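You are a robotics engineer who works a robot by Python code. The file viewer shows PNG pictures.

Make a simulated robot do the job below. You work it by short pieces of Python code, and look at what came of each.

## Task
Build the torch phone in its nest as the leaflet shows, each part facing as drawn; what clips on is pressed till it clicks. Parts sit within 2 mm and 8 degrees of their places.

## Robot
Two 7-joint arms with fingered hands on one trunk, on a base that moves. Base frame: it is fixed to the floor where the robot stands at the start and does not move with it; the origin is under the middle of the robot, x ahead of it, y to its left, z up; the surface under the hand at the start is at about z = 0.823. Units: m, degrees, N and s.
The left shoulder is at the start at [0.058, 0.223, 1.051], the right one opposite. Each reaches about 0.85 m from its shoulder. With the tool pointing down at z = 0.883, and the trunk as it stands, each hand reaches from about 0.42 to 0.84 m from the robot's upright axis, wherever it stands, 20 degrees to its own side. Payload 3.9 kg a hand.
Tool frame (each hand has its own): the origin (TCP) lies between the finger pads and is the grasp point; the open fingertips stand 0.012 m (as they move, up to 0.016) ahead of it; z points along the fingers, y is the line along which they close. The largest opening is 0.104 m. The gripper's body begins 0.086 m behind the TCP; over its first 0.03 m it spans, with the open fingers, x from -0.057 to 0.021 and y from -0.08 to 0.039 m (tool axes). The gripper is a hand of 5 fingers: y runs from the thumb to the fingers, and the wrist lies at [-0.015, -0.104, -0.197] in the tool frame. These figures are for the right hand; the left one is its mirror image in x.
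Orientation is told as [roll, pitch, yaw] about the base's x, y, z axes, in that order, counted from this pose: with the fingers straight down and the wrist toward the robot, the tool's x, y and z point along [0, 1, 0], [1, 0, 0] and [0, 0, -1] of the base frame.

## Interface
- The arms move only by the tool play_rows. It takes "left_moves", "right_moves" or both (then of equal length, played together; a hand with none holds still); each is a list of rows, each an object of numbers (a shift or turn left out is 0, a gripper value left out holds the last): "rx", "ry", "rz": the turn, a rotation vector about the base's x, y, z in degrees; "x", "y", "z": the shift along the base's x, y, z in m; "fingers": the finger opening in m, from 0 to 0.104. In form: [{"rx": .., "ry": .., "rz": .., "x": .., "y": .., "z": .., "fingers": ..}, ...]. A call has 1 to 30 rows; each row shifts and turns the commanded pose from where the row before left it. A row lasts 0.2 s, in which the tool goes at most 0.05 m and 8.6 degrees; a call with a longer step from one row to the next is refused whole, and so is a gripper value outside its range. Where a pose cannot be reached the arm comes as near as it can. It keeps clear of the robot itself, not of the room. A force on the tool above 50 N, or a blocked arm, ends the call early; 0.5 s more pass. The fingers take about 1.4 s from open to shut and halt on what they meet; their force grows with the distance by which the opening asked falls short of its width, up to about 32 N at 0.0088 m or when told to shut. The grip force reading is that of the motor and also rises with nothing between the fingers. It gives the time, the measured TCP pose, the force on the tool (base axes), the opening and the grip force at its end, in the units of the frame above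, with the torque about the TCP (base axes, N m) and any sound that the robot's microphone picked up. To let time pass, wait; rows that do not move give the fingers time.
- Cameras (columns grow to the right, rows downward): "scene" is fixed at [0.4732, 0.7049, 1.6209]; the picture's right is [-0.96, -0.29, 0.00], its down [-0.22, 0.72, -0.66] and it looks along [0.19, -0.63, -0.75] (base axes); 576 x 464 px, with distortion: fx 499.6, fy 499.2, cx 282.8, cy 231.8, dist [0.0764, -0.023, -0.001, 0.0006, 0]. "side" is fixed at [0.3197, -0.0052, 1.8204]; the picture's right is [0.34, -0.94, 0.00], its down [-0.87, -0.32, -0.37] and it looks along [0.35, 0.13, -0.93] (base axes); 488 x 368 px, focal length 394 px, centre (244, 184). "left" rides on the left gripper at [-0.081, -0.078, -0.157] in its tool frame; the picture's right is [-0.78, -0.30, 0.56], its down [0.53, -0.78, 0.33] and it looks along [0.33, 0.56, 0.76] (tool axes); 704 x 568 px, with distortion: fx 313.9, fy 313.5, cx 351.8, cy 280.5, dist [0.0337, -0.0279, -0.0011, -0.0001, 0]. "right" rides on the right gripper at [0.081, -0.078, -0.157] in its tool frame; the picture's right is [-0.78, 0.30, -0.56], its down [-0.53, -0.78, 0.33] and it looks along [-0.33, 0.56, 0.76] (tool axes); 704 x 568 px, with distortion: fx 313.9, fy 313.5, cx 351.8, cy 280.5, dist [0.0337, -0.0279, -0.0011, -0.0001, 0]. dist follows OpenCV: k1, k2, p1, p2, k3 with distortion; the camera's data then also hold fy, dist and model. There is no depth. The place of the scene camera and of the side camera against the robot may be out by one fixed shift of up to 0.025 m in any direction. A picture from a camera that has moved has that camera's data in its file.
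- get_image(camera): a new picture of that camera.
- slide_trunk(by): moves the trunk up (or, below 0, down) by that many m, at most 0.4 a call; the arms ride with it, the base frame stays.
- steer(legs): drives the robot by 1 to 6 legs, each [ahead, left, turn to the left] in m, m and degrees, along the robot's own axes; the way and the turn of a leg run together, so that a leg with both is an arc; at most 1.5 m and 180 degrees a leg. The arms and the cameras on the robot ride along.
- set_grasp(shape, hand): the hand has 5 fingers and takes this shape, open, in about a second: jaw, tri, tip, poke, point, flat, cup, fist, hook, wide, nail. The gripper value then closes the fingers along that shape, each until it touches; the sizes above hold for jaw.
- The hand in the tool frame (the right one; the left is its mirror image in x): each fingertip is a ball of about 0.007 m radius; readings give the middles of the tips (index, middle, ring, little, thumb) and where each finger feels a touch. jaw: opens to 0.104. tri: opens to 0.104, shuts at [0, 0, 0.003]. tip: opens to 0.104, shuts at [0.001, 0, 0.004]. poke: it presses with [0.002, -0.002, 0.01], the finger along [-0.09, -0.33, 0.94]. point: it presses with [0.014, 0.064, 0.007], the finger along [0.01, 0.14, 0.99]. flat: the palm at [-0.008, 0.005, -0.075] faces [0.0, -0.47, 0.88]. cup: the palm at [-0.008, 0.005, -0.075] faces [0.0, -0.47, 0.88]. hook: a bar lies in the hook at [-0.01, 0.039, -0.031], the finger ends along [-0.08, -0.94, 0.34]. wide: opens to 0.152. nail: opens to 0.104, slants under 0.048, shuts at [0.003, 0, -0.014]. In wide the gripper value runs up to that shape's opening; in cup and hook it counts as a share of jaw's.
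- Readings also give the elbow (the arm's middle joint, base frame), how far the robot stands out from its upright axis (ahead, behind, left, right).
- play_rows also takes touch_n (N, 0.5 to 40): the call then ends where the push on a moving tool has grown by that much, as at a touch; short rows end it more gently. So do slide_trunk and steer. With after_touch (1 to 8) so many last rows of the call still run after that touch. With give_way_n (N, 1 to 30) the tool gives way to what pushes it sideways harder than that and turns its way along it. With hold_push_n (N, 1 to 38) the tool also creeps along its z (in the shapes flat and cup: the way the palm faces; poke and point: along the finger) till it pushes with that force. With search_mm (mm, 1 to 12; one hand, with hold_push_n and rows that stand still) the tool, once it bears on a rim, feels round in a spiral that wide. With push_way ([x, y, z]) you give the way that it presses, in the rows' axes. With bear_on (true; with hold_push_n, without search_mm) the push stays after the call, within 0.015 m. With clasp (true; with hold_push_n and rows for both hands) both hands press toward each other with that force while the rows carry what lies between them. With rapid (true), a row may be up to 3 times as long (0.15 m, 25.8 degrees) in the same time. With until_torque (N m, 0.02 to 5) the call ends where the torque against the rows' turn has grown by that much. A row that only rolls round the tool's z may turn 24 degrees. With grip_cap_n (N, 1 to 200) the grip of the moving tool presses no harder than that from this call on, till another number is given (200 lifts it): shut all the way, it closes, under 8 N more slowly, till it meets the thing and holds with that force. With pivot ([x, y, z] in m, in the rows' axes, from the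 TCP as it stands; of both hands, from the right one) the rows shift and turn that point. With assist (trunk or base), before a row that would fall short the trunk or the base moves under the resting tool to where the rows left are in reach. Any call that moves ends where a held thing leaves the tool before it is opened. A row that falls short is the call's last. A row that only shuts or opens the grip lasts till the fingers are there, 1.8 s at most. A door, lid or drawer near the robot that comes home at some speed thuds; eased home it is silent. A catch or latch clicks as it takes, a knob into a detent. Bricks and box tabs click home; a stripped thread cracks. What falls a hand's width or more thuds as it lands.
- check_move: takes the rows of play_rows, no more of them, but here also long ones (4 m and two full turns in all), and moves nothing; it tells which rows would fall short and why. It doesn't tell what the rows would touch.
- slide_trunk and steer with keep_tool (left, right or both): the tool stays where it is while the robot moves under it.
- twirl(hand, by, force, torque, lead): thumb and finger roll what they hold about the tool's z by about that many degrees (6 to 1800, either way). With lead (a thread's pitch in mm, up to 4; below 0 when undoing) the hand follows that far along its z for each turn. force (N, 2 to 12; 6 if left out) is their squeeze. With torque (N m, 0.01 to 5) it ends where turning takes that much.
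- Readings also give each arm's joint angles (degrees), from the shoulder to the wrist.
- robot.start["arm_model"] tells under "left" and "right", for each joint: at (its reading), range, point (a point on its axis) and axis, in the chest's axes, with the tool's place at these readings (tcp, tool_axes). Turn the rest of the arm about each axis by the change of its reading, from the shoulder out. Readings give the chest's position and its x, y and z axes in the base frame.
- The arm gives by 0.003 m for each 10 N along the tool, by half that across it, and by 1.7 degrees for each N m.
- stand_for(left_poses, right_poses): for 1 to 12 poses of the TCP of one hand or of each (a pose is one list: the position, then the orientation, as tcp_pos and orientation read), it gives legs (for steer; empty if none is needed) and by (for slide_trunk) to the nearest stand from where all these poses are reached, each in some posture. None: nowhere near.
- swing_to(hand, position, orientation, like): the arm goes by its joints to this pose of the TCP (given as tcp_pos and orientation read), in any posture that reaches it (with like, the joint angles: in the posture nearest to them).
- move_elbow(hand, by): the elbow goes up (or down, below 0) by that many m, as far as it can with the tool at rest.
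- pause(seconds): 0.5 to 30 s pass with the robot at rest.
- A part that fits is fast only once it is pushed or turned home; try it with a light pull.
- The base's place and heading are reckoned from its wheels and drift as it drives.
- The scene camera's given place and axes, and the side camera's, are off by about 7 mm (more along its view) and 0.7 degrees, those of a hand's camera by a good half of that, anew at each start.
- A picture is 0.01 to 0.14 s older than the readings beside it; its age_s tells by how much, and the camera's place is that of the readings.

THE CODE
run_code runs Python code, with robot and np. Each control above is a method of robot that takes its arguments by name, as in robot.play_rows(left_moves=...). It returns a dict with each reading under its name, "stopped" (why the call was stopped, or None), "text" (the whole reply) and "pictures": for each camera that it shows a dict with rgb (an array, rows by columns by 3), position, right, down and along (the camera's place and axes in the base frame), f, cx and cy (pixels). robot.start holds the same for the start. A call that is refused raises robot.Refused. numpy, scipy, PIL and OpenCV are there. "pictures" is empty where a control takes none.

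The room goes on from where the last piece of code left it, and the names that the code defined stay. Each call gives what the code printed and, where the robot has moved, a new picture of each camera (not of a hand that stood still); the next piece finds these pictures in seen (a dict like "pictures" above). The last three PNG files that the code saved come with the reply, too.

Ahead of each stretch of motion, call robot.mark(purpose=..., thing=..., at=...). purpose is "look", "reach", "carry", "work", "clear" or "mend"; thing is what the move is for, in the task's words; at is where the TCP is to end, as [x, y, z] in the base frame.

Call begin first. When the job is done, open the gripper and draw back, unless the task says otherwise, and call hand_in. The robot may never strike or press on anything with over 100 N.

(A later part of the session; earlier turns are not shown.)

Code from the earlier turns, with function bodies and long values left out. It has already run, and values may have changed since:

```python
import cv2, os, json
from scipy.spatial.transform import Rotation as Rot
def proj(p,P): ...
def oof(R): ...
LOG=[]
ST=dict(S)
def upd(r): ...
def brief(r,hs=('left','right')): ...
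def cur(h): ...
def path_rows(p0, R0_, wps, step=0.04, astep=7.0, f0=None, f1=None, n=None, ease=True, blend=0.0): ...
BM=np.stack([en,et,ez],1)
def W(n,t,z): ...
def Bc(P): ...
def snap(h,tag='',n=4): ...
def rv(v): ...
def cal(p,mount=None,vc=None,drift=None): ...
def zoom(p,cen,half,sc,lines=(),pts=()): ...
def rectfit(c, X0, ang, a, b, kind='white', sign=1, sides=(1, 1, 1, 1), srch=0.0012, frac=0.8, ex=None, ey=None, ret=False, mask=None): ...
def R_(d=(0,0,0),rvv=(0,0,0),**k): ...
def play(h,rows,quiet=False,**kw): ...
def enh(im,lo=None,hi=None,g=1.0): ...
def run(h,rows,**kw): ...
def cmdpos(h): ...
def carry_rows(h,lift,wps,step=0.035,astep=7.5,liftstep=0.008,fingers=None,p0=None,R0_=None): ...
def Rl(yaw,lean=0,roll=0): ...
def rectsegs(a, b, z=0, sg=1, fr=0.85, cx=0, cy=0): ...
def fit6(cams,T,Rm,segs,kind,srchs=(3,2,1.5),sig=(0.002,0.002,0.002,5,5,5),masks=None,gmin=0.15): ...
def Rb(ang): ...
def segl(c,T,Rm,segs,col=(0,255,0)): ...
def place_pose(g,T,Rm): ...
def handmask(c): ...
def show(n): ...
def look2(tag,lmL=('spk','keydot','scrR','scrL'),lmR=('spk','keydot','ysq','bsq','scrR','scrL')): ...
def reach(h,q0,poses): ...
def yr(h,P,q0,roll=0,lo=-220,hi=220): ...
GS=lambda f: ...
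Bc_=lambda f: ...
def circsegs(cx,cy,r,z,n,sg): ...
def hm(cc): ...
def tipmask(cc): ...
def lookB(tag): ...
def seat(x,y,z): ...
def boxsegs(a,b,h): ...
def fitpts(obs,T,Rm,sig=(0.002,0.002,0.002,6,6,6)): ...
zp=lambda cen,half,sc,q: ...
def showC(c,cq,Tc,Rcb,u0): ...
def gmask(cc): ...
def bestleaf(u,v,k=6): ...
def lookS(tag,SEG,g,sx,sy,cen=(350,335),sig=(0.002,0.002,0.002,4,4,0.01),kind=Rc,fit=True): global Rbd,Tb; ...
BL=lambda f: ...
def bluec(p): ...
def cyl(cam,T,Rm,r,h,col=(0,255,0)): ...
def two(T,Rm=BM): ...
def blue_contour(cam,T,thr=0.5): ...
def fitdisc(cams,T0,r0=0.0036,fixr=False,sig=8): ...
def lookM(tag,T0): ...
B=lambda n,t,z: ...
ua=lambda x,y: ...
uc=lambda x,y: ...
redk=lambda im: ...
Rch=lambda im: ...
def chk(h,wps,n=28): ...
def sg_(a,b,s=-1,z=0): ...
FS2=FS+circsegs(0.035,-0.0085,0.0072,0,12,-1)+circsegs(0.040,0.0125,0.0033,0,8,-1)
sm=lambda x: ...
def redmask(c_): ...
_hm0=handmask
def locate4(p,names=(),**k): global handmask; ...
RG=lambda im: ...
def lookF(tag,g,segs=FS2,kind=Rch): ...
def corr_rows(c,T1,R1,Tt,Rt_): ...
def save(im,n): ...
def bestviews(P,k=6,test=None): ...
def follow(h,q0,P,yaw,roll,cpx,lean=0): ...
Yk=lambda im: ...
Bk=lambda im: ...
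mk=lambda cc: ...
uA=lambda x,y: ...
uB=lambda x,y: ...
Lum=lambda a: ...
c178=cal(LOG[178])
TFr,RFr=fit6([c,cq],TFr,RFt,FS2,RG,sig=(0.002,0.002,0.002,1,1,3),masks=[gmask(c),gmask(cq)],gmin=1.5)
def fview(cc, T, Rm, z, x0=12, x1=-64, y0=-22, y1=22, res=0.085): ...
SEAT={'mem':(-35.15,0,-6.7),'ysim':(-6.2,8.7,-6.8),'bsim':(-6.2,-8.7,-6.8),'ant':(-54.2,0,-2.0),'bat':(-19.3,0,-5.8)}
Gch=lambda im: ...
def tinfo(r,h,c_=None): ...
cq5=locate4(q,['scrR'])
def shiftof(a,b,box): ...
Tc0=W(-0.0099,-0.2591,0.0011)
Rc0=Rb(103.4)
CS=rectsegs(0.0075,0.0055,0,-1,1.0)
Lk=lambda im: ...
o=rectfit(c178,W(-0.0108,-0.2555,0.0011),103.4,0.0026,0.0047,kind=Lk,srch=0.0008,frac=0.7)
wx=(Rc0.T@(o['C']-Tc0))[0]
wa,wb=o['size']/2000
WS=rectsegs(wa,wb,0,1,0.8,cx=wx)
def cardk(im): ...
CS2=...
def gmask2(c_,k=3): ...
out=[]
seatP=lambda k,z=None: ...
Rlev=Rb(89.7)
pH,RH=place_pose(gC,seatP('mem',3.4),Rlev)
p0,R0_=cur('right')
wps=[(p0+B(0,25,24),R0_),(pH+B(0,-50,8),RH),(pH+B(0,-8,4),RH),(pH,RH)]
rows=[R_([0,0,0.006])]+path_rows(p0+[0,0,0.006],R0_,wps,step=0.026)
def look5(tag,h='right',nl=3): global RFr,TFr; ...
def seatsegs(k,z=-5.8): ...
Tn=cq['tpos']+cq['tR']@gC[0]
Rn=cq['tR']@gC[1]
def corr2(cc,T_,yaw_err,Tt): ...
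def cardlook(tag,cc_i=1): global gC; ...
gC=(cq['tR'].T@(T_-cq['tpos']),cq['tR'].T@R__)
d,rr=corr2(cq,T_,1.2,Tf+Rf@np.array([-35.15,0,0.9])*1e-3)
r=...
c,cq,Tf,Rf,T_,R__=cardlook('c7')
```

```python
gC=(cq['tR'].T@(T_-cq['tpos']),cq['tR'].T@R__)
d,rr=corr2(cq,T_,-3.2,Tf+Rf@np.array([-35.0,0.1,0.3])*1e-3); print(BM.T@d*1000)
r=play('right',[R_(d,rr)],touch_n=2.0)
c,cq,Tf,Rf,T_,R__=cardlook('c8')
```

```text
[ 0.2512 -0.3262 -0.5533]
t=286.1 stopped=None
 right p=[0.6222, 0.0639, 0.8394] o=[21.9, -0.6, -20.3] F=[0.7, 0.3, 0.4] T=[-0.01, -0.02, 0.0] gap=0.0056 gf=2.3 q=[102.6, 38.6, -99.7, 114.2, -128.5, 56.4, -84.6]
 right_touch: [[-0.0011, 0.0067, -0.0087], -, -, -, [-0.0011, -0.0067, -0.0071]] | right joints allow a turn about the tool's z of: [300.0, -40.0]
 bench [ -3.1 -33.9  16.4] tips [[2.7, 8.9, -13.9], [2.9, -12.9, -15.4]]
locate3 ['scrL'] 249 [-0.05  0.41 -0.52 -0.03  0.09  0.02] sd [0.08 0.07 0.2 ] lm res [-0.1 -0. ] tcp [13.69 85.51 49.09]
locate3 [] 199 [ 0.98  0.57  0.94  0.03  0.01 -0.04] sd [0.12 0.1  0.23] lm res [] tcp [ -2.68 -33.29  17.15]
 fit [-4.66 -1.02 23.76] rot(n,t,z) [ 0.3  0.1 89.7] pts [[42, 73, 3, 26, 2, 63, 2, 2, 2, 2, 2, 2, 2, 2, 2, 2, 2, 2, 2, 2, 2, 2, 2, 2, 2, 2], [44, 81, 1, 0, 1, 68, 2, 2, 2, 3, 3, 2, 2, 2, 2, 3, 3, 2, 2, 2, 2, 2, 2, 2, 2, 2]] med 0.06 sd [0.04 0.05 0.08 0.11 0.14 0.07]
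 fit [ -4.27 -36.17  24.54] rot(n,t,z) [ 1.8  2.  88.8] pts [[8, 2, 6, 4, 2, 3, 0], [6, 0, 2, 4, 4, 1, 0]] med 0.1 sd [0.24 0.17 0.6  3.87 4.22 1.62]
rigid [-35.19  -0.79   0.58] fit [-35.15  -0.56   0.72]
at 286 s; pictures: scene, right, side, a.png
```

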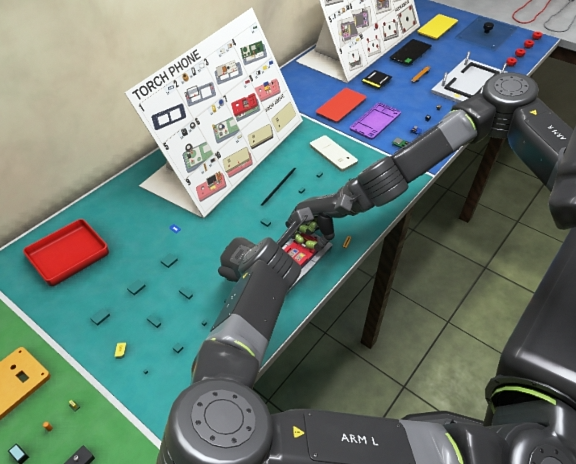

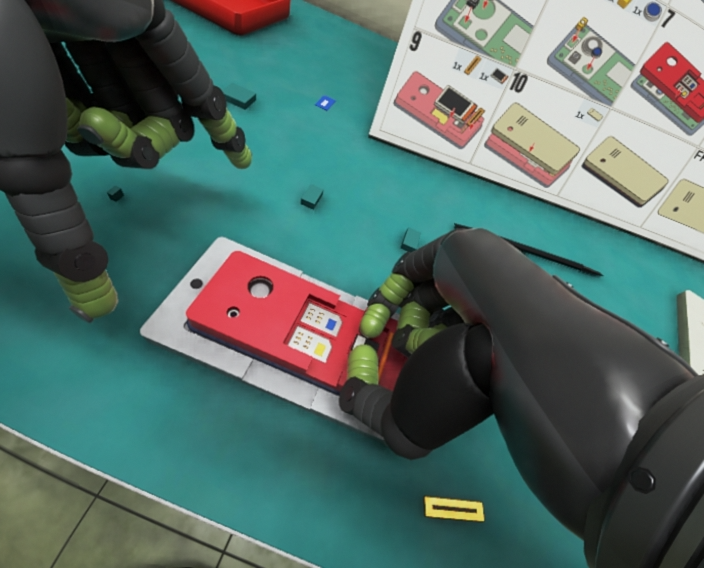

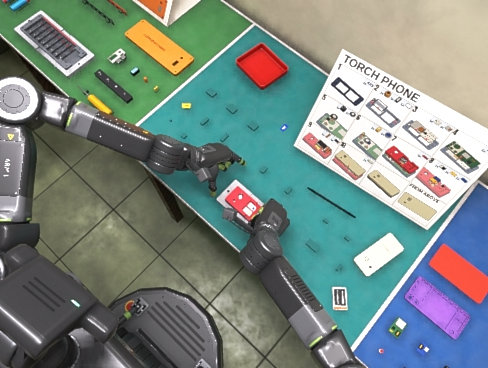

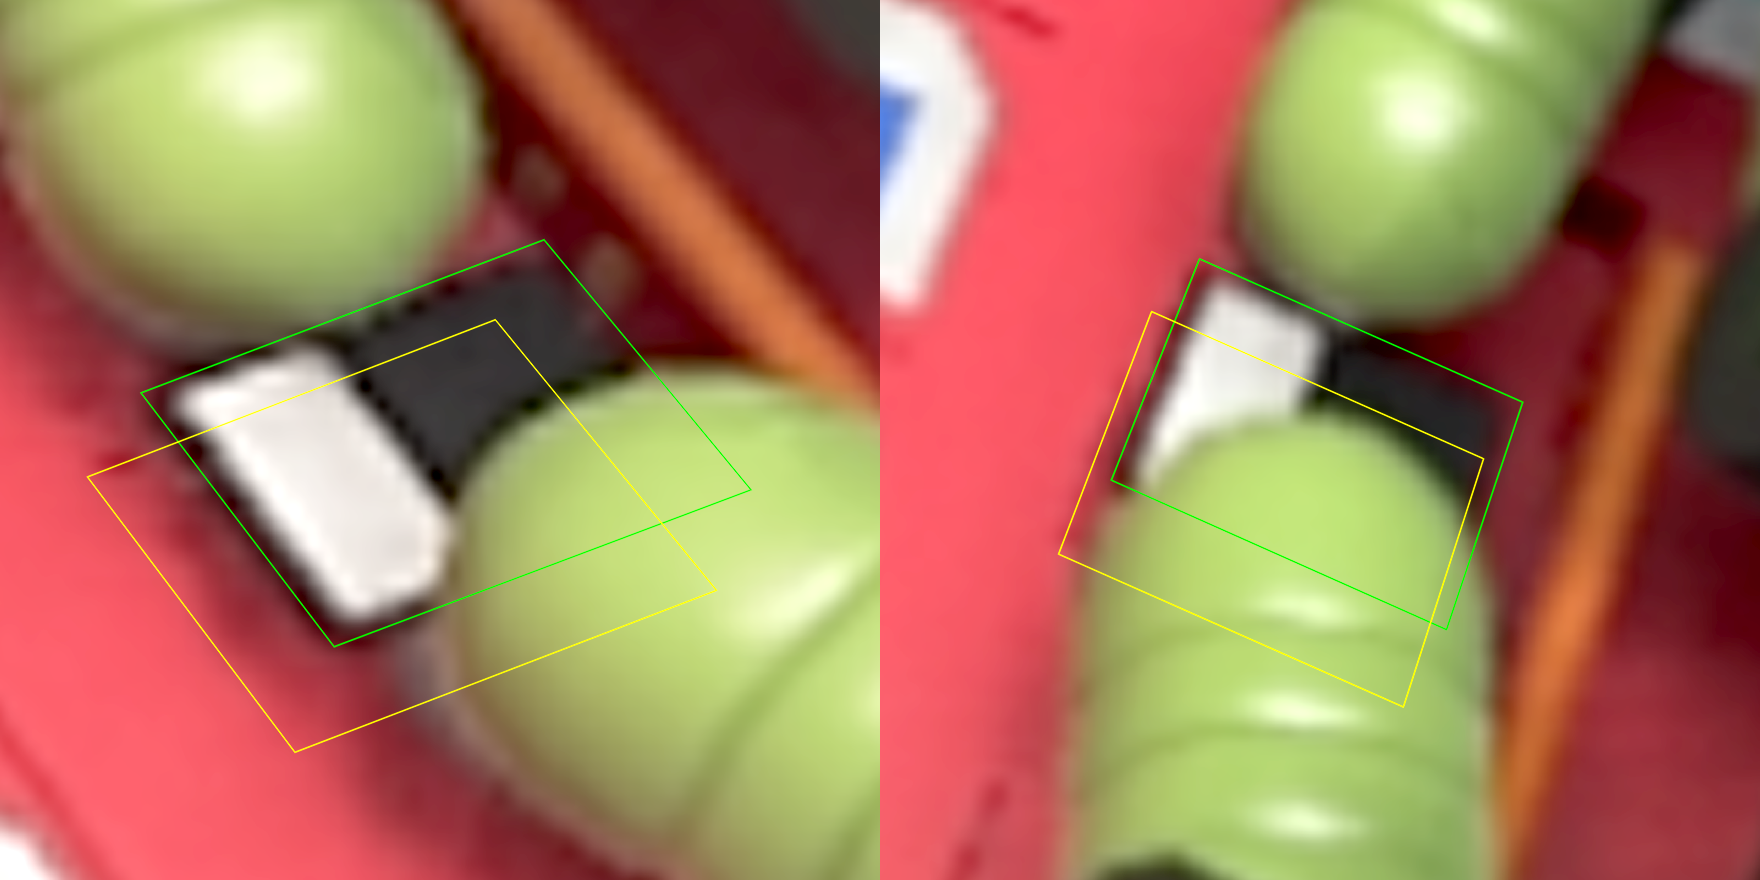

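```python
gC=(cq['tR'].T@(T_-cq['tpos']),cq['tR'].T@R__)
r=play('right',[R_(B(-0.6,0.0,0.2),[0,0,0.5])])
c,cq,Tf,Rf,T_,R__=cardlook('c9')
```

```text
t=286.7 stopped=None
 right p=[0.6217, 0.0644, 0.8393] o=[22.0, -0.5, -19.9] F=[0.2, 0.0, 0.3] T=[-0.01, 0.0, 0.01] gap=0.0056 gf=1.9 q=[102.7, 38.7, -99.7, 114.2, -128.3, 56.1, -85.1]
 right_touch: [[-0.0013, 0.0045, -0.0061], -, -, -, [-0.0005, -0.0069, -0.0076]] | right joints allow a turn about the tool's z of: [300.0, -40.0]
 bench [ -3.7 -33.6  16.3] tips [[2.7, 8.9, -13.9], [2.9, -12.9, -15.4]]
locate3 ['scrL'] 244 [-0.03  0.41 -0.61 -0.02  0.09  0.03] sd [0.08 0.07 0.2 ] lm res [-0.1 -0.1] tcp [13.76 85.49 48.99]
locate3 [] 197 [ 0.69  0.27  0.02 -0.02  0.04  0.04] sd [0.12 0.11 0.23] lm res [] tcp [ -3.33 -33.03  17.04]
 fit [-4.65 -1.02 23.72] rot(n,t,z) [ 0.3  0.1 89.7] pts [[42, 73, 2, 24, 1, 63, 2, 2, 2, 2, 2, 2, 2, 2, 2, 2, 2, 2, 2, 2, 2, 2, 2, 2, 2, 2], [44, 81, 1, 0, 0, 68, 2, 2, 2, 3, 3, 2, 2, 2, 2, 3, 3, 2, 2, 2, 2, 2, 2, 2, 2, 2]] med 0.06 sd [0.05 0.05 0.08 0.11 0.14 0.08]
 fit [ -4.74 -35.96  24.17] rot(n,t,z) [ 1.  -0.4 90.2] pts [[8, 2, 6, 4, 3, 3, 0], [7, 0, 3, 4, 4, 2, 0]] med 0.07 sd [0.21 0.16 0.51 3.21 4.35 1.39]
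rigid [-34.91   0.07   0.65] fit [-34.94  -0.09   0.39]
at 287 s; pictures: scene, side, a.png
```

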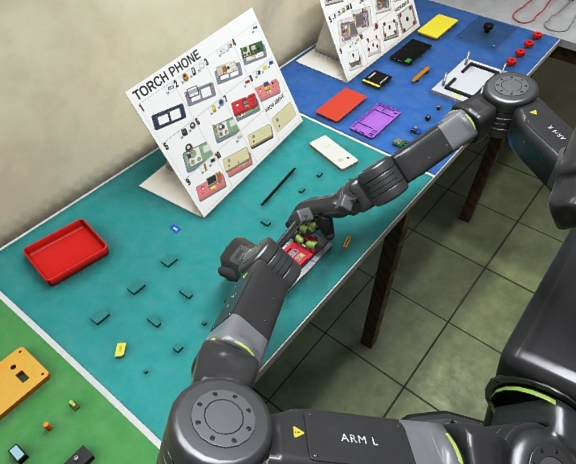

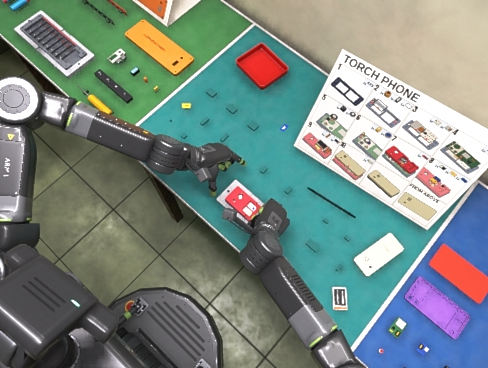

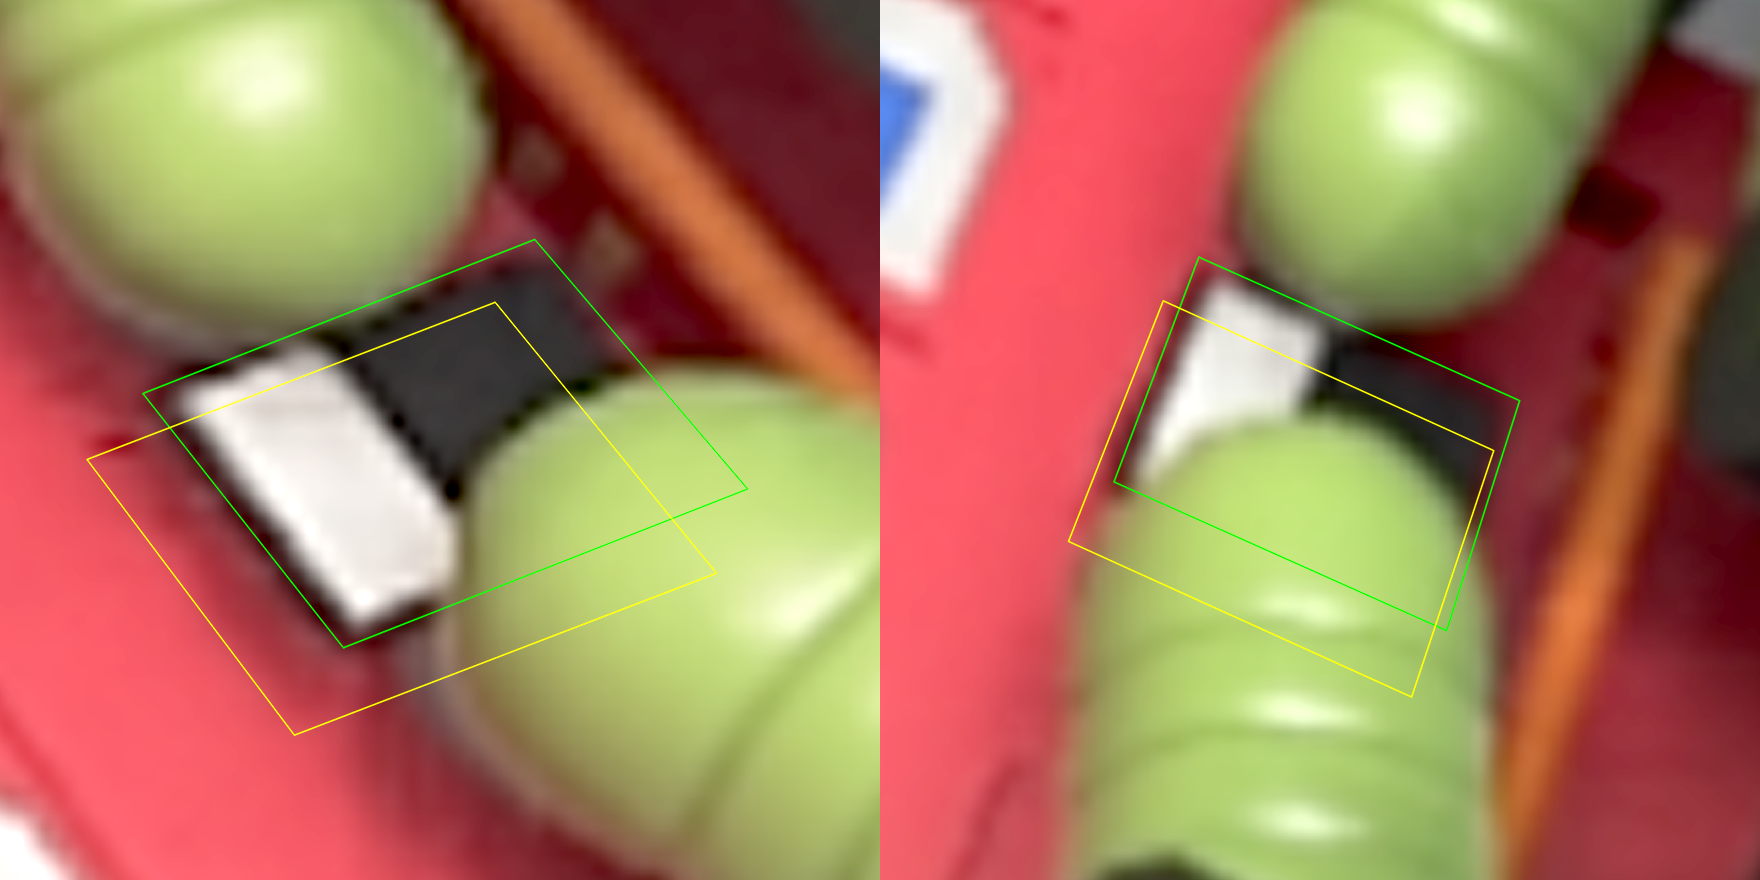

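```python
robot.mark(purpose='clear',thing='memory card',at=[float(v) for v in cur('right')[0]+[0,0,0.008]])
r=play('right',[R_(fingers=0.0105),R_([0,0,0.002],fingers=0.016),R_([0,0,0.004])]); print(r.get('heard'))
c,cq,Tf,Rf=look5('c10',nl=4)
Tn=Tf+Rf@np.array([-35.15,0,-5.8])*1e-3
T_,R__=fit6([c,cq],Tn,Rf,CS2,cardk,srchs=(3,2,1.2),sig=(0.002,0.002,0.001,8,8,8),masks=[gmask2(c),gmask2(cq)],gmin=0.25); print((Rf.T@(T_-Tf)*1000).round(2))
save(np.hstack([enh(zoom(x,proj(x,Tn),(hw,hw),440/hw,segl(x,T_,R__,CS)+segl(x,Tf,Rf,seatsegs('mem'),(255,255,0))),g=0.7)[:880,:880] for x,hw in ((c,25),(cq,32))]),'a.png')
```

```text
t=288.3 stopped=None
 right p=[0.6209, 0.0644, 0.8442] o=[22.0, -0.5, -20.0] F=[0.0, -0.3, -0.2] T=[0.01, 0.0, 0.0] gap=0.0171 gf=0.0 q=[103.2, 38.9, -99.4, 114.4, -127.4, 56.4, -85.5]
 right joints allow a turn about the tool's z of: [300.0, -40.0]
 bench [ -4.5 -33.9  21.2] tips [[4.0, 15.9, -13.5], [3.4, -16.2, -14.9]]
None
locate3 ['scrL'] 242 [-0.    0.4  -0.49 -0.02  0.08 -0.04] sd [0.08 0.07 0.2 ] lm res [-0.1 -0. ] tcp [13.75 85.47 49.11]
locate3 [] 193 [ 0.85 -0.19  0.43 -0.02  0.02  0.05] sd [0.12 0.11 0.24] lm res [] tcp [ -3.73 -33.55  22.15]
 fit [-4.57 -1.04 23.72] rot(n,t,z) [ 0.3  0.1 89.8] pts [[42, 73, 4, 27, 4, 63, 2, 2, 2, 2, 2, 2, 2, 2, 2, 2, 2, 2, 2, 2, 2, 2, 2, 2, 2, 2], [43, 78, 3, 0, 2, 67, 2, 2, 2, 3, 3, 2, 2, 2, 2, 2, 2, 2, 2, 2, 2, 2, 2, 2, 2, 2]] med 0.06 sd [0.04 0.05 0.08 0.11 0.14 0.07]
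 fit [ -4.62 -36.02  19.07] rot(n,t,z) [-0.8  2.2 89.9] pts [[8, 4, 8, 4, 6, 5, 3], [7, 1, 3, 4, 3, 6, 0]] med 0.12 sd [0.19 0.15 0.38 2.07 3.71 1.26]
[-34.97  -0.11  -4.72]
at 288 s; pictures: scene, right, side, a.png
```

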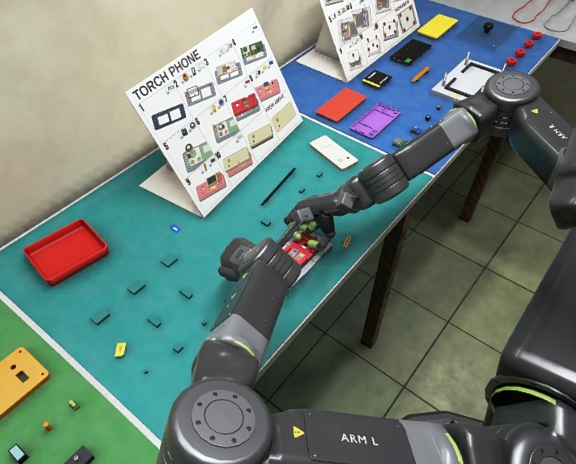

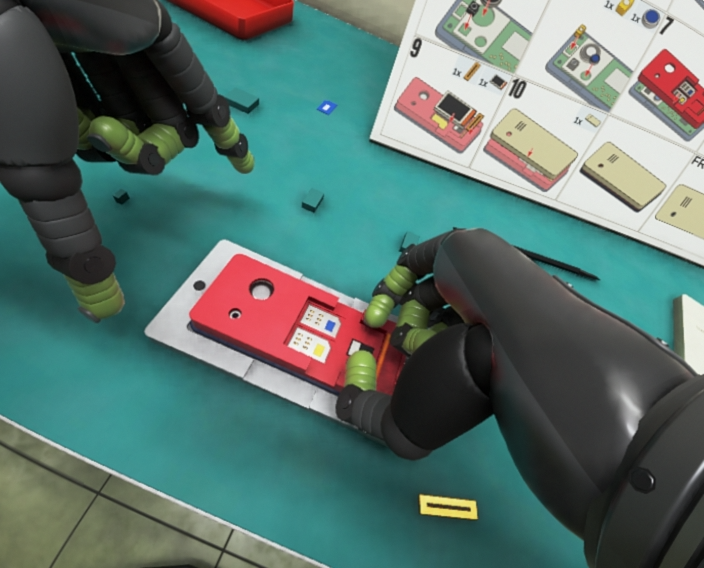

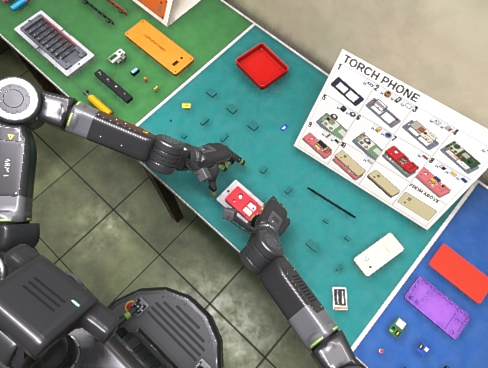

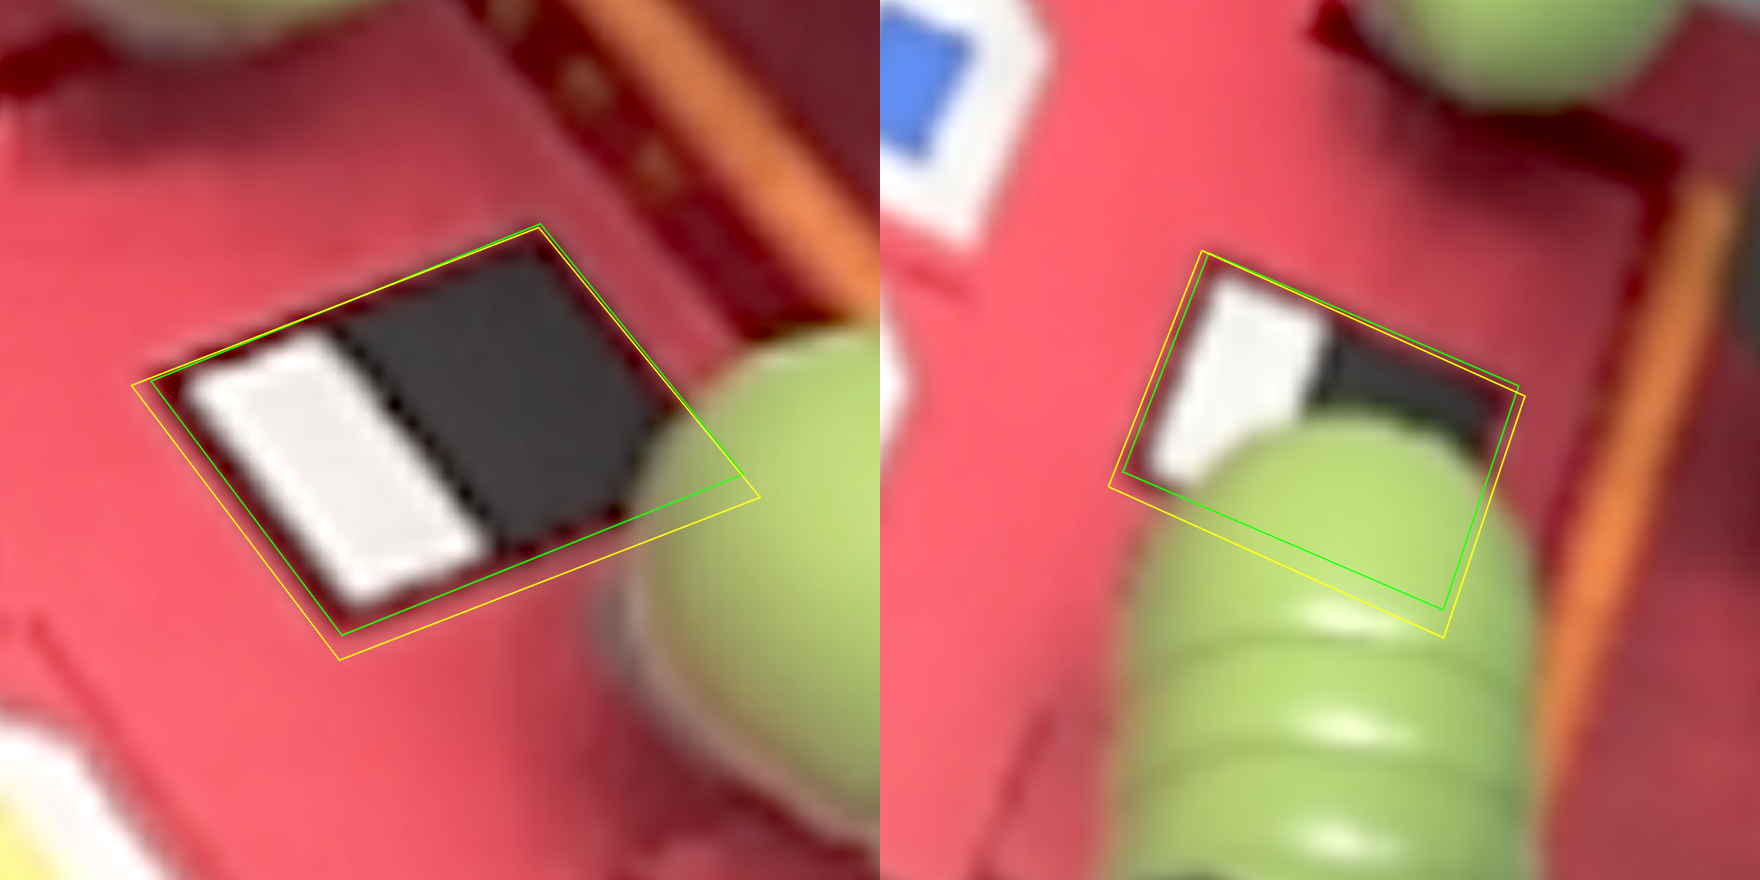

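```python
PY=W(0.1109,0.3501,0.0070); AY=131.8
RgY=Rl(AY,0.3,-22); GY=np.array([-0.0002,-0.0008,-0.0073])
pGY=PY-[0,0,0.0004]-RgY@GY; print(Bc(pGY)*1000)
robot.mark(purpose='reach',thing='yellow SIM card',at=[float(v) for v in pGY])
def arc_rows(h,pE,y0,y1,N,lift=0.01,lean=(0,0),roll=(-22,-22),tfrac=0.85,t0=0.0,fingers=None,zfun=None,p0=None,R0_=None):
    p0_,R0c=cur(h); p0=p0_ if p0 is None else p0; R0_=R0c if R0_ is None else R0_
    w=np.ones(N); w[[0,-1]]=0.45; w[[1,-2]]=0.8; u=np.r_[0,np.cumsum(w)]/w.sum()
    res0=Rot.from_matrix(R0_@Rl(y0,lean[0],roll[0]).T).as_rotvec()
    Ps=[]
    for s in u:
        k=sm((s-t0)/(tfrac-t0)); P=p0+(pE-p0)*k
        P[2]=(p0[2]+(pE[2]-p0[2])*sm(s)+lift*np.sin(np.pi*s)) if zfun is None else zfun(s); Ps.append(P)
    Rs=[rv(res0*(1-s))@Rl(y0+(y1-y0)*s,lean[0]+(lean[1]-lean[0])*s,roll[0]+(roll[1]-roll[0])*sm(s)) for s in u]
    rows=[R_(Ps[i+1]-Ps[i],np.degrees(Rot.from_matrix(Rs[i+1]@Rs[i].T).as_rotvec())) for i in range(N)]
    if fingers is not None: rows[0]['fingers']=fingers
    print('max step',round(max(np.linalg.norm([x['rx'],x['ry'],x['rz']]) for x in rows),1),round(max(np.linalg.norm([x['x'],x['y'],x['z']]) for x in rows),3))
    return rows
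N=19
rowsL=arc_rows('left',pGY+[0,0,0.010],0,AY,N,lift=0.012,lean=(0,0.3),fingers=0.027,tfrac=0.8)
pRo=W(-0.012,-0.132,0.032); RRo=Rl(12,0,22)
rowsR=carry_rows('right',0.008,[(pRo,RRo)],step=0.02); rowsR+= [R_()]*(N-len(rowsR))
ck=robot.check_move(left_moves=rowsL,right_moves=rowsR); print(ck['text'][:400])
if 'every row is in reach' in ck['text']:
    r=upd(robot.play_rows(left_moves=rowsL,right_moves=rowsR)); brief(r)
    p=snap('left','y1',n=4); q=snap('right','y1r',n=6); cq=locate4(q,['scrR','scrL'])
```

```text
[112.2433 352.4222  -0.2391]
max step 7.5 0.031
every row is in reach
left fingertips at the last pose, as now bent (base frame): [[0.858, 0.432, 0.832], [0.852, 0.365, 0.873], [0.837, 0.356, 0.875], [0.825, 0.351, 0.877], [0.896, 0.322, 0.831]]
right fingertips at the last pose, as now bent (base frame): [[0.592, -0.028, 0.871], [0.568, -0.048, 0.899], [0.562, -0.065, 0.9], [0.558, -0.078, 0.901], [0.561, -0.023, 0.872]]
t=292.6 stopped=None
 left p=[0.8764, 0.3768, 0.8318] o=[-21.6, -0.1, 109.1] F=[0.1, 0.4, 0.2] T=[0.02, 0.0, -0.01] gap=0.0277 gf=0.0 q=[105.4, 19.5, -116.8, 47.8, 79.0, -103.3, 162.7]
 right p=[0.5784, -0.0233, 0.8561] o=[21.9, -0.1, -10.4] F=[-0.4, -0.5, -0.4] T=[-0.01, 0.01, -0.04] gap=0.016 gf=0.1 q=[105.6, 56.3, -101.4, 114.8, -109.3, 44.1, -116.4]
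 left joints allow a turn about the tool's z of: [150.0, -40.0] | right joints allow a turn about the tool's z of: [340.0, -20.0]
locate3 ['scrR'] 311 [ 0.82  0.18 -0.04  0.19  0.05  0.05] sd [0.11 0.06 0.28] lm res [0.3 0.4] tcp [ -10.63 -131.07   33.19]
at 293 s; pictures: scene, right, left, side
```

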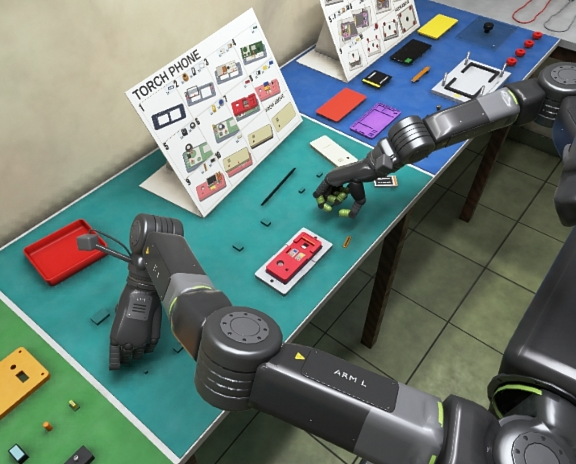

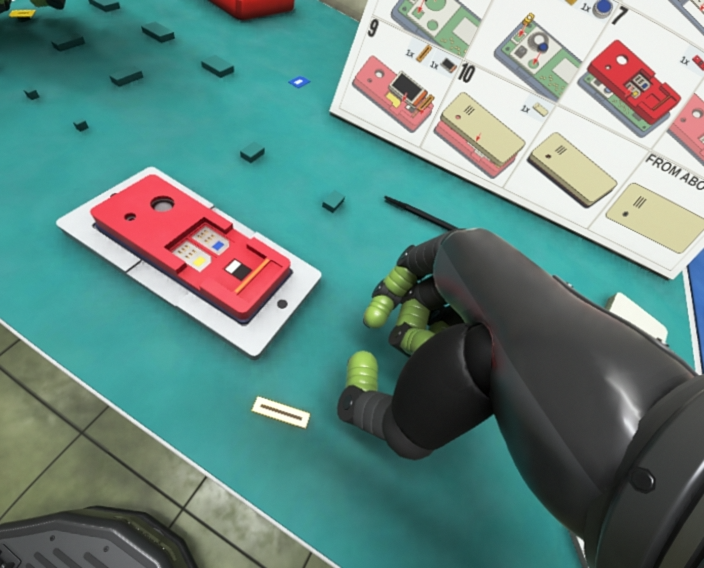

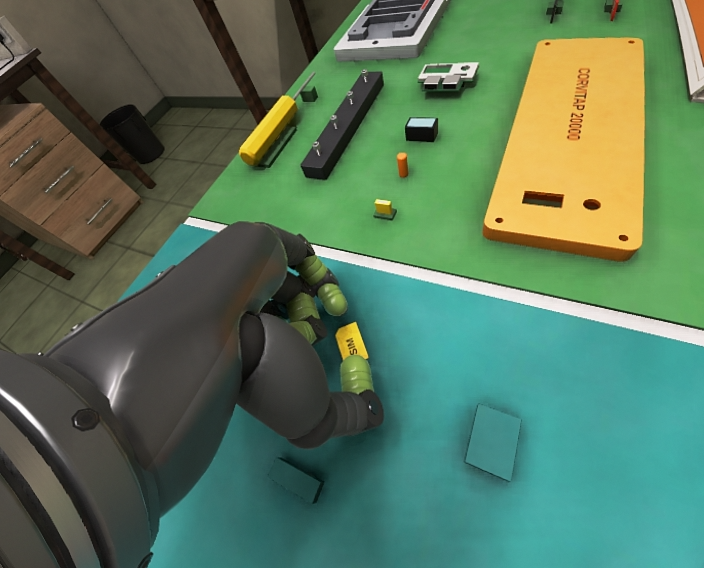

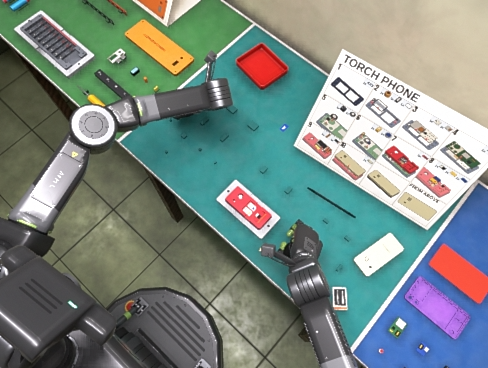

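```python
bytag={p_['tag']:p_ for p_ in LOG}; c10=cal(bytag['c10']); c10r=cal(bytag['c10r'])
Tf,Rf=fit6([c10,cq],TFr,RFr,FS2,RG,sig=(0.001,0.001,0.0003,0.2,0.2,1),masks=[gmask(c10)|_hm0(c10),gmask(cq)|_hm0(cq)],gmin=1.5)
Tn=Tf+Rf@np.array([-35.15,0,-5.3])*1e-3
T_,R__=fit6([c10,cq],Tn,Rf,CS2,cardk,srchs=(3,2,1.2),sig=(0.002,0.002,0.001,8,8,8),masks=[gmask2(c10),gmask2(cq)],gmin=0.25); print((Rf.T@(T_-Tf)*1000).round(2))
c=cal(p); print('tcp reading',Bc(cur('left')[0])*1000,'pic',Bc(c['tpos'])*1000,'cmd',Bc(cmdpos('left')[0])*1000)
SS_=[sg_((12.5,-6),(12.5,3)),sg_((7.5,7.5),(-11,7.5)),sg_((-12.5,6),(-12.5,-6)),sg_((-11,-7.5),(11,-7.5))]
Yk2=lambda im: im[...,0]-0.6*im[...,2]
RY=Rb(AY)
T1,R1=fit6([c],PY,RY,SS_,Yk2,srchs=(5,2,1.2),sig=(0.003,0.003,0.00002,0.05,0.05,3),masks=[np.zeros((568,704),bool)],gmin=2.5)
tipsL=np.array(ST['left_fingertips']); print([(R1.T@(c['tpos']+c['tR']@t-T1)*1000).round(1) for t in tipsL[[0,4]]])
save(np.hstack([enh(zoom(c,(350,345),(45,55),9,segl(c,T1,R1,SS_)),g=0.8),enh(zoom(cq,proj(cq,Tn),(22.5,27.5),18,segl(cq,T_,R__,CS)+segl(cq,Tf,Rf,seatsegs('mem'),(255,255,0))),g=0.7)]),'a.png')
```

```text
fit [-4.59 -1.01 23.82] rot(n,t,z) [ 0.4  0.  89.8] pts [[42, 73, 4, 27, 4, 63, 2, 2, 2, 2, 2, 2, 2, 2, 2, 2, 2, 2, 2, 2, 2, 2, 2, 2, 2, 2], [40, 64, 27, 38, 24, 56, 2, 2, 2, 2, 2, 2, 2, 2, 2, 2, 2, 2, 2, 2, 2, 2, 2, 2, 2, 2]] med 0.07 sd [0.04 0.04 0.07 0.07 0.13 0.05]
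 fit [ -4.47 -36.23  18.65] rot(n,t,z) [-4.1  0.8 89.7] pts [[8, 4, 8, 4, 6, 5, 3], [7, 3, 7, 3, 3, 5, 5]] med 0.12 sd [0.13 0.09 0.19 2.12 3.11 1.16]
[-35.21  -0.28  -5.2 ]
tcp reading [112.03   352.5049   8.8   ] pic [112.5243 352.5782   9.5875] cmd [111.2797 352.5321   9.6699]
 fit [109.6  350.44   7.  ] rot(n,t,z) [  0.   -0.  131.6] pts [[9, 16, 2, 22]] med 0.09 sd [0.11 0.12 0.04 0.1  0.1  0.65]
[array([20.2, -0.5, 16.4]), array([-22.5,   0.1,  17.2])]
at 293 s; pictures: scene, side, a.png
```

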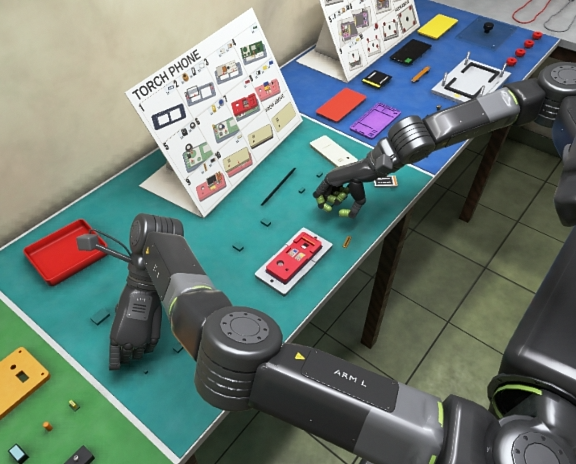

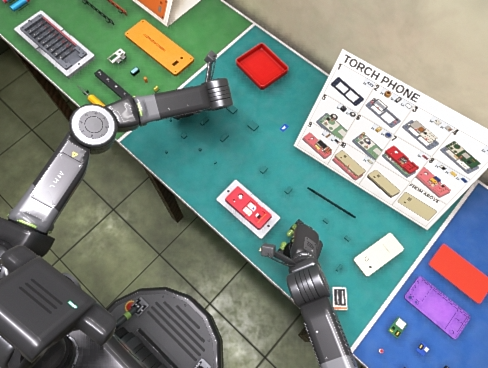

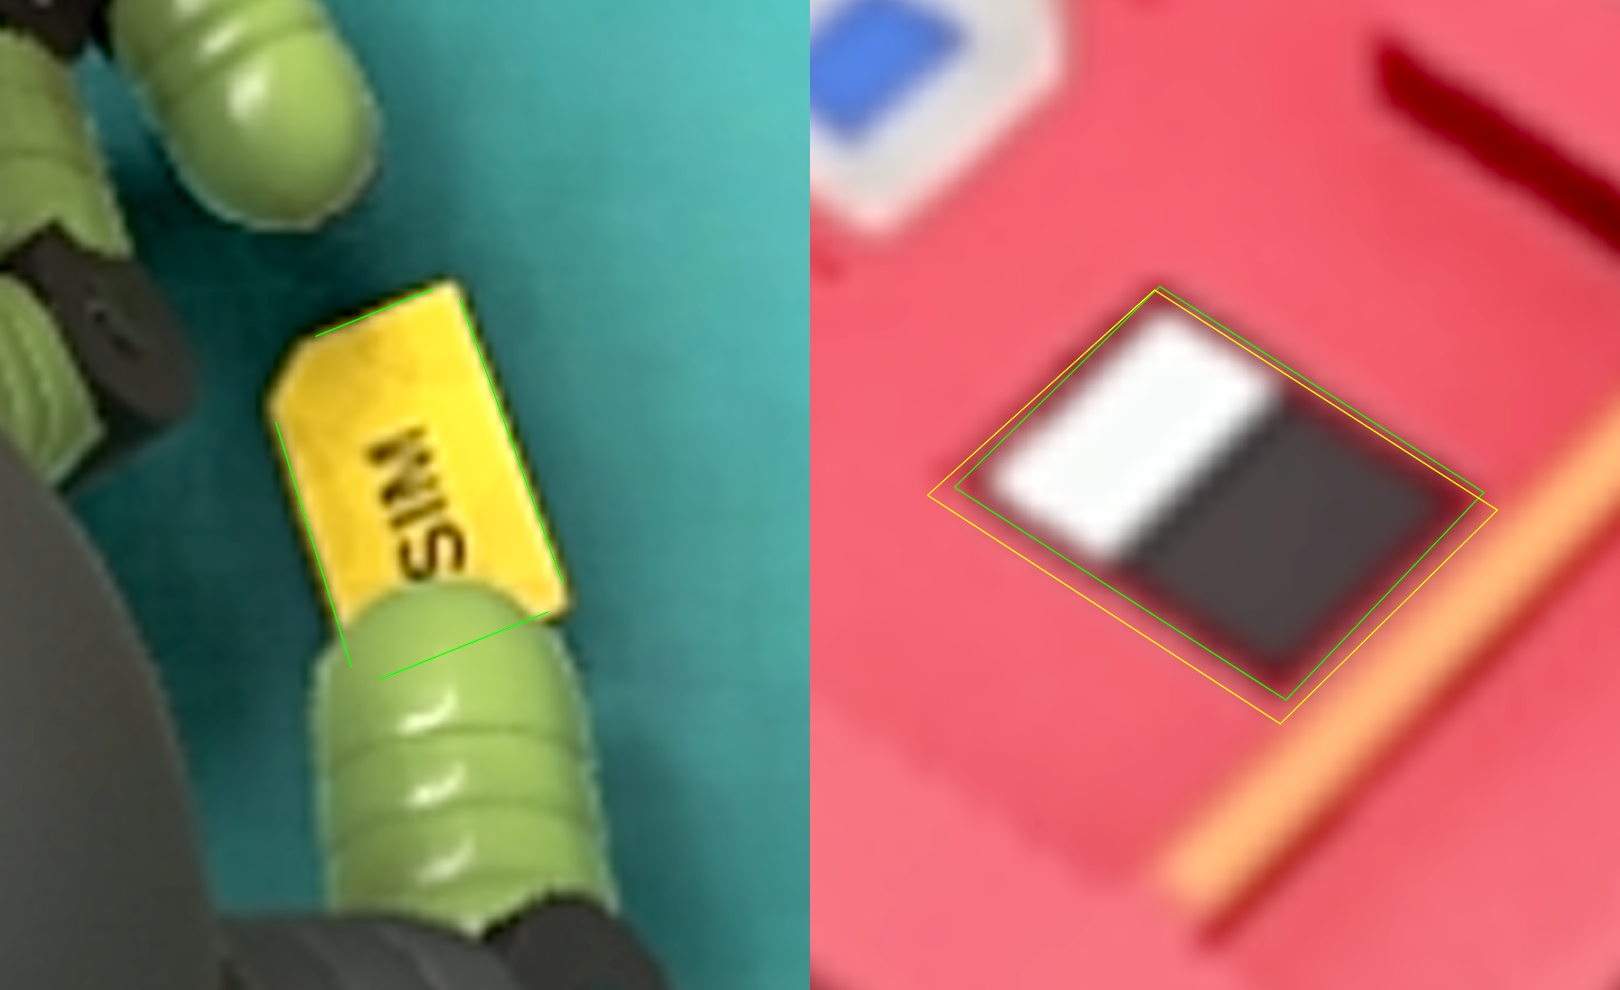

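```python
d=R1@np.array([0.0024,0.0007,-0.0103])
rows=[R_([d[0]*0.6,d[1]*0.6,d[2]*0.3]),R_([d[0]*0.4,d[1]*0.4,d[2]*0.35]),R_([0,0,d[2]*0.23]),R_([0,0,d[2]*0.12])]
r=play('left',rows)
def leftSIM(tag,T0,R0m,kind,zfix=True,cen=(350,340)):
    p=snap('left',tag,n=4); c=cal(p)
    print('tcp reading',(Bc(cur('left')[0])*1000).round(2),'pic',(Bc(c['tpos'])*1000).round(2))
    T1,R1=fit6([c],T0,R0m,SS_,kind,srchs=(4,2,1.2),sig=(0.003,0.003,0.00002,0.05,0.05,3),masks=[np.zeros((568,704),bool)],gmin=2.5)
    tipsL=np.array(ST['left_fingertips']); print([(R1.T@(c['tpos']+c['tR']@t-T1)*1000).round(1) for t in tipsL[[0,4]]])
    save(enh(zoom(c,cen,(45,50),10,segl(c,T1,R1,SS_)),g=0.8),'a.png'); return c,T1,R1
c,T1,R1=leftSIM('y2',T1,R1,Yk2); print('cmd',Bc(cmdpos('left')[0])*1000)
```

```text
t=293.7 stopped=None
 left p=[0.8752, 0.3796, 0.8227] o=[-21.7, -0.1, 109.0] F=[0.9, 0.9, -0.3] T=[0.01, 0.0, 0.01] gap=0.0277 gf=0.1 q=[104.7, 20.1, -116.8, 48.7, 78.6, -102.7, 163.5]
 left joints allow a turn about the tool's z of: [150.0, -20.0]
 bench [109.8 354.6  -0.3] tips [[-2.2, 20.6, -13.9], [-1.9, -22.1, -15.0]]
tcp reading [109.85 354.63  -0.3 ] pic [110.52 354.22   0.46]
 fit [110.03 350.42   7.  ] rot(n,t,z) [  0.   -0.  131.5] pts [[9, 18, 2, 23]] med 0.08 sd [0.1  0.11 0.04 0.1  0.1  0.59]
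[array([23.1,  0.2,  7.2]), array([-19.6,   0.9,   8.1])]
cmd [109.1596 353.7929  -0.5336]
at 294 s; pictures: scene, left, side, a.png
```

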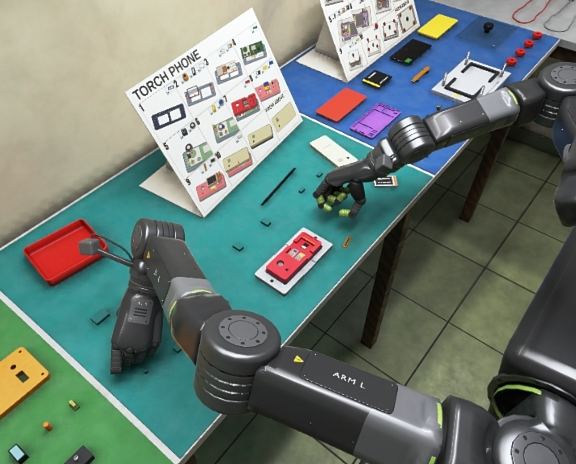

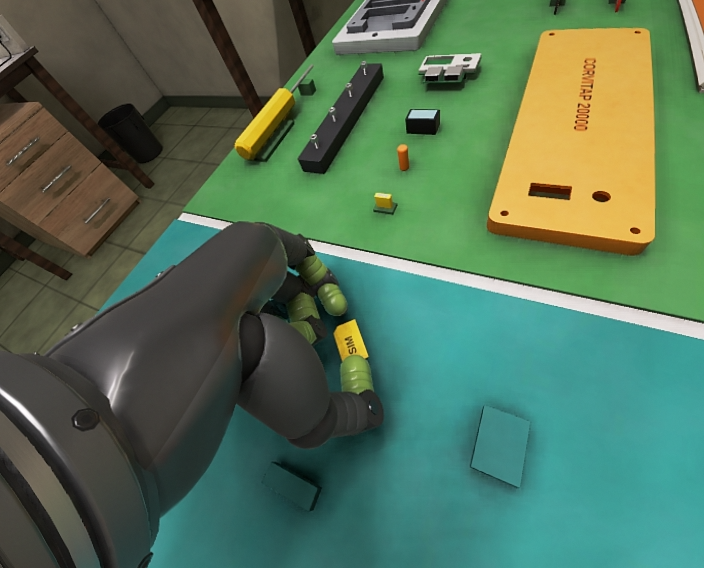

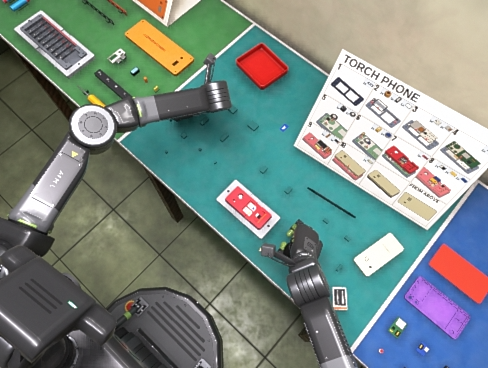

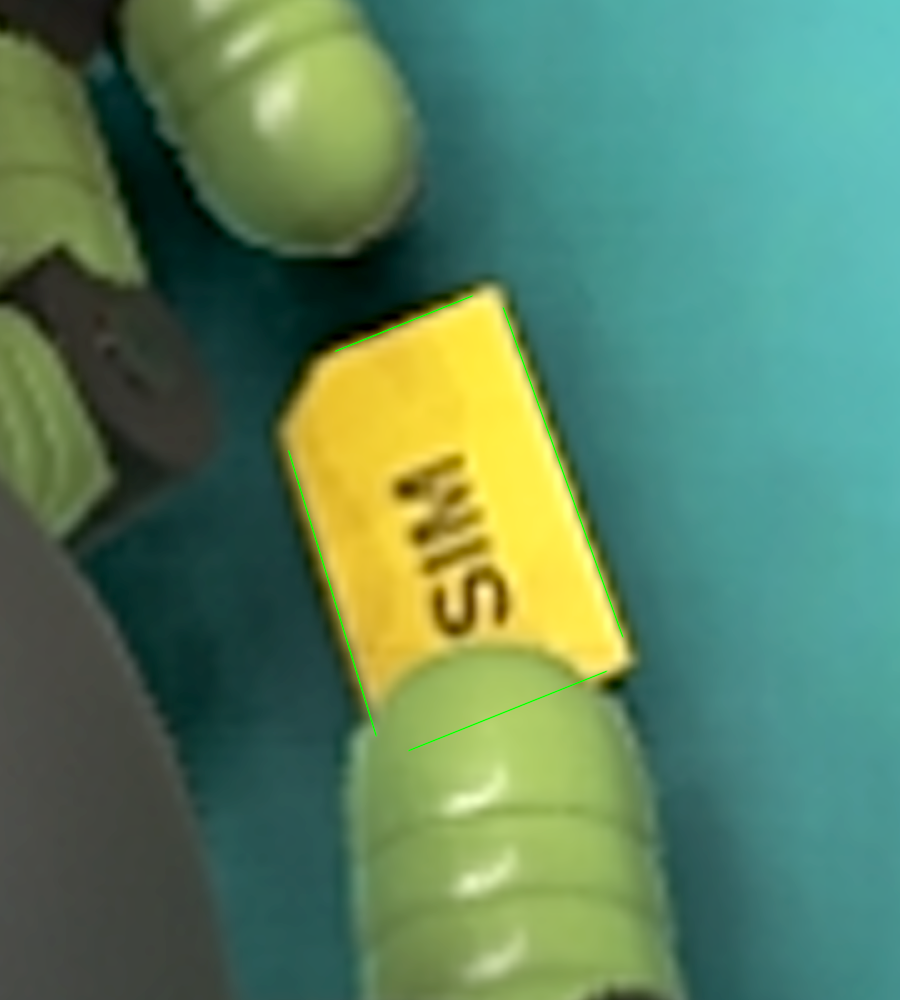

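```python
r=play('left',[R_([0,0,-0.0006]),R_(),R_(fingers=0.010),R_(),R_()],grip_cap_n=2.5)
c,T1,R1=leftSIM('y3',T1,R1,Yk2); tinfo(r,'left',c)
```

```text
t=295.4 stopped=None
 left p=[0.8742, 0.3793, 0.8229] o=[-21.7, -0.1, 109.0] F=[0.1, 0.2, 0.1] T=[-0.01, 0.04, -0.02] gap=0.0187 gf=2.1 q=[104.6, 20.1, -116.7, 48.7, 78.6, -102.6, 163.6]
 left_touch: [[-0.0014, 0.0121, -0.0082], -, -, -, [-0.002, -0.014, -0.008]] | left joints allow a turn about the tool's z of: [150.0, -20.0]
 bench [109.  354.   -0.1] tips [[-2.7, 15.8, -13.0], [-2.9, -19.3, -14.6]]
tcp reading [109.04 353.97  -0.1 ] pic [109.68 354.2   -0.32]
 fit [108.53 352.2    7.  ] rot(n,t,z) [  0.    0.  133.5] pts [[7, 17, 2, 23]] med 0.08 sd [0.19 0.2  0.04 0.1  0.1  0.6 ]
[array([16.5, -0.5,  5.8]), array([-18.6,   1.2,   7.3])]
 finger 0 tool [-1.4 12.1 -8.2] rel tip [ 1.3 -3.7  4.8] bench [100.4 362.1   7.8]
 finger 4 tool [ -2. -14.  -8.] rel tip [0.9 5.3 6.6] bench [118.2 343.    7.8]
 tips bench [[97.5, 364.5, 12.8], [120.5, 337.9, 14.3]]
at 295 s; pictures: scene, left, side, a.png
```

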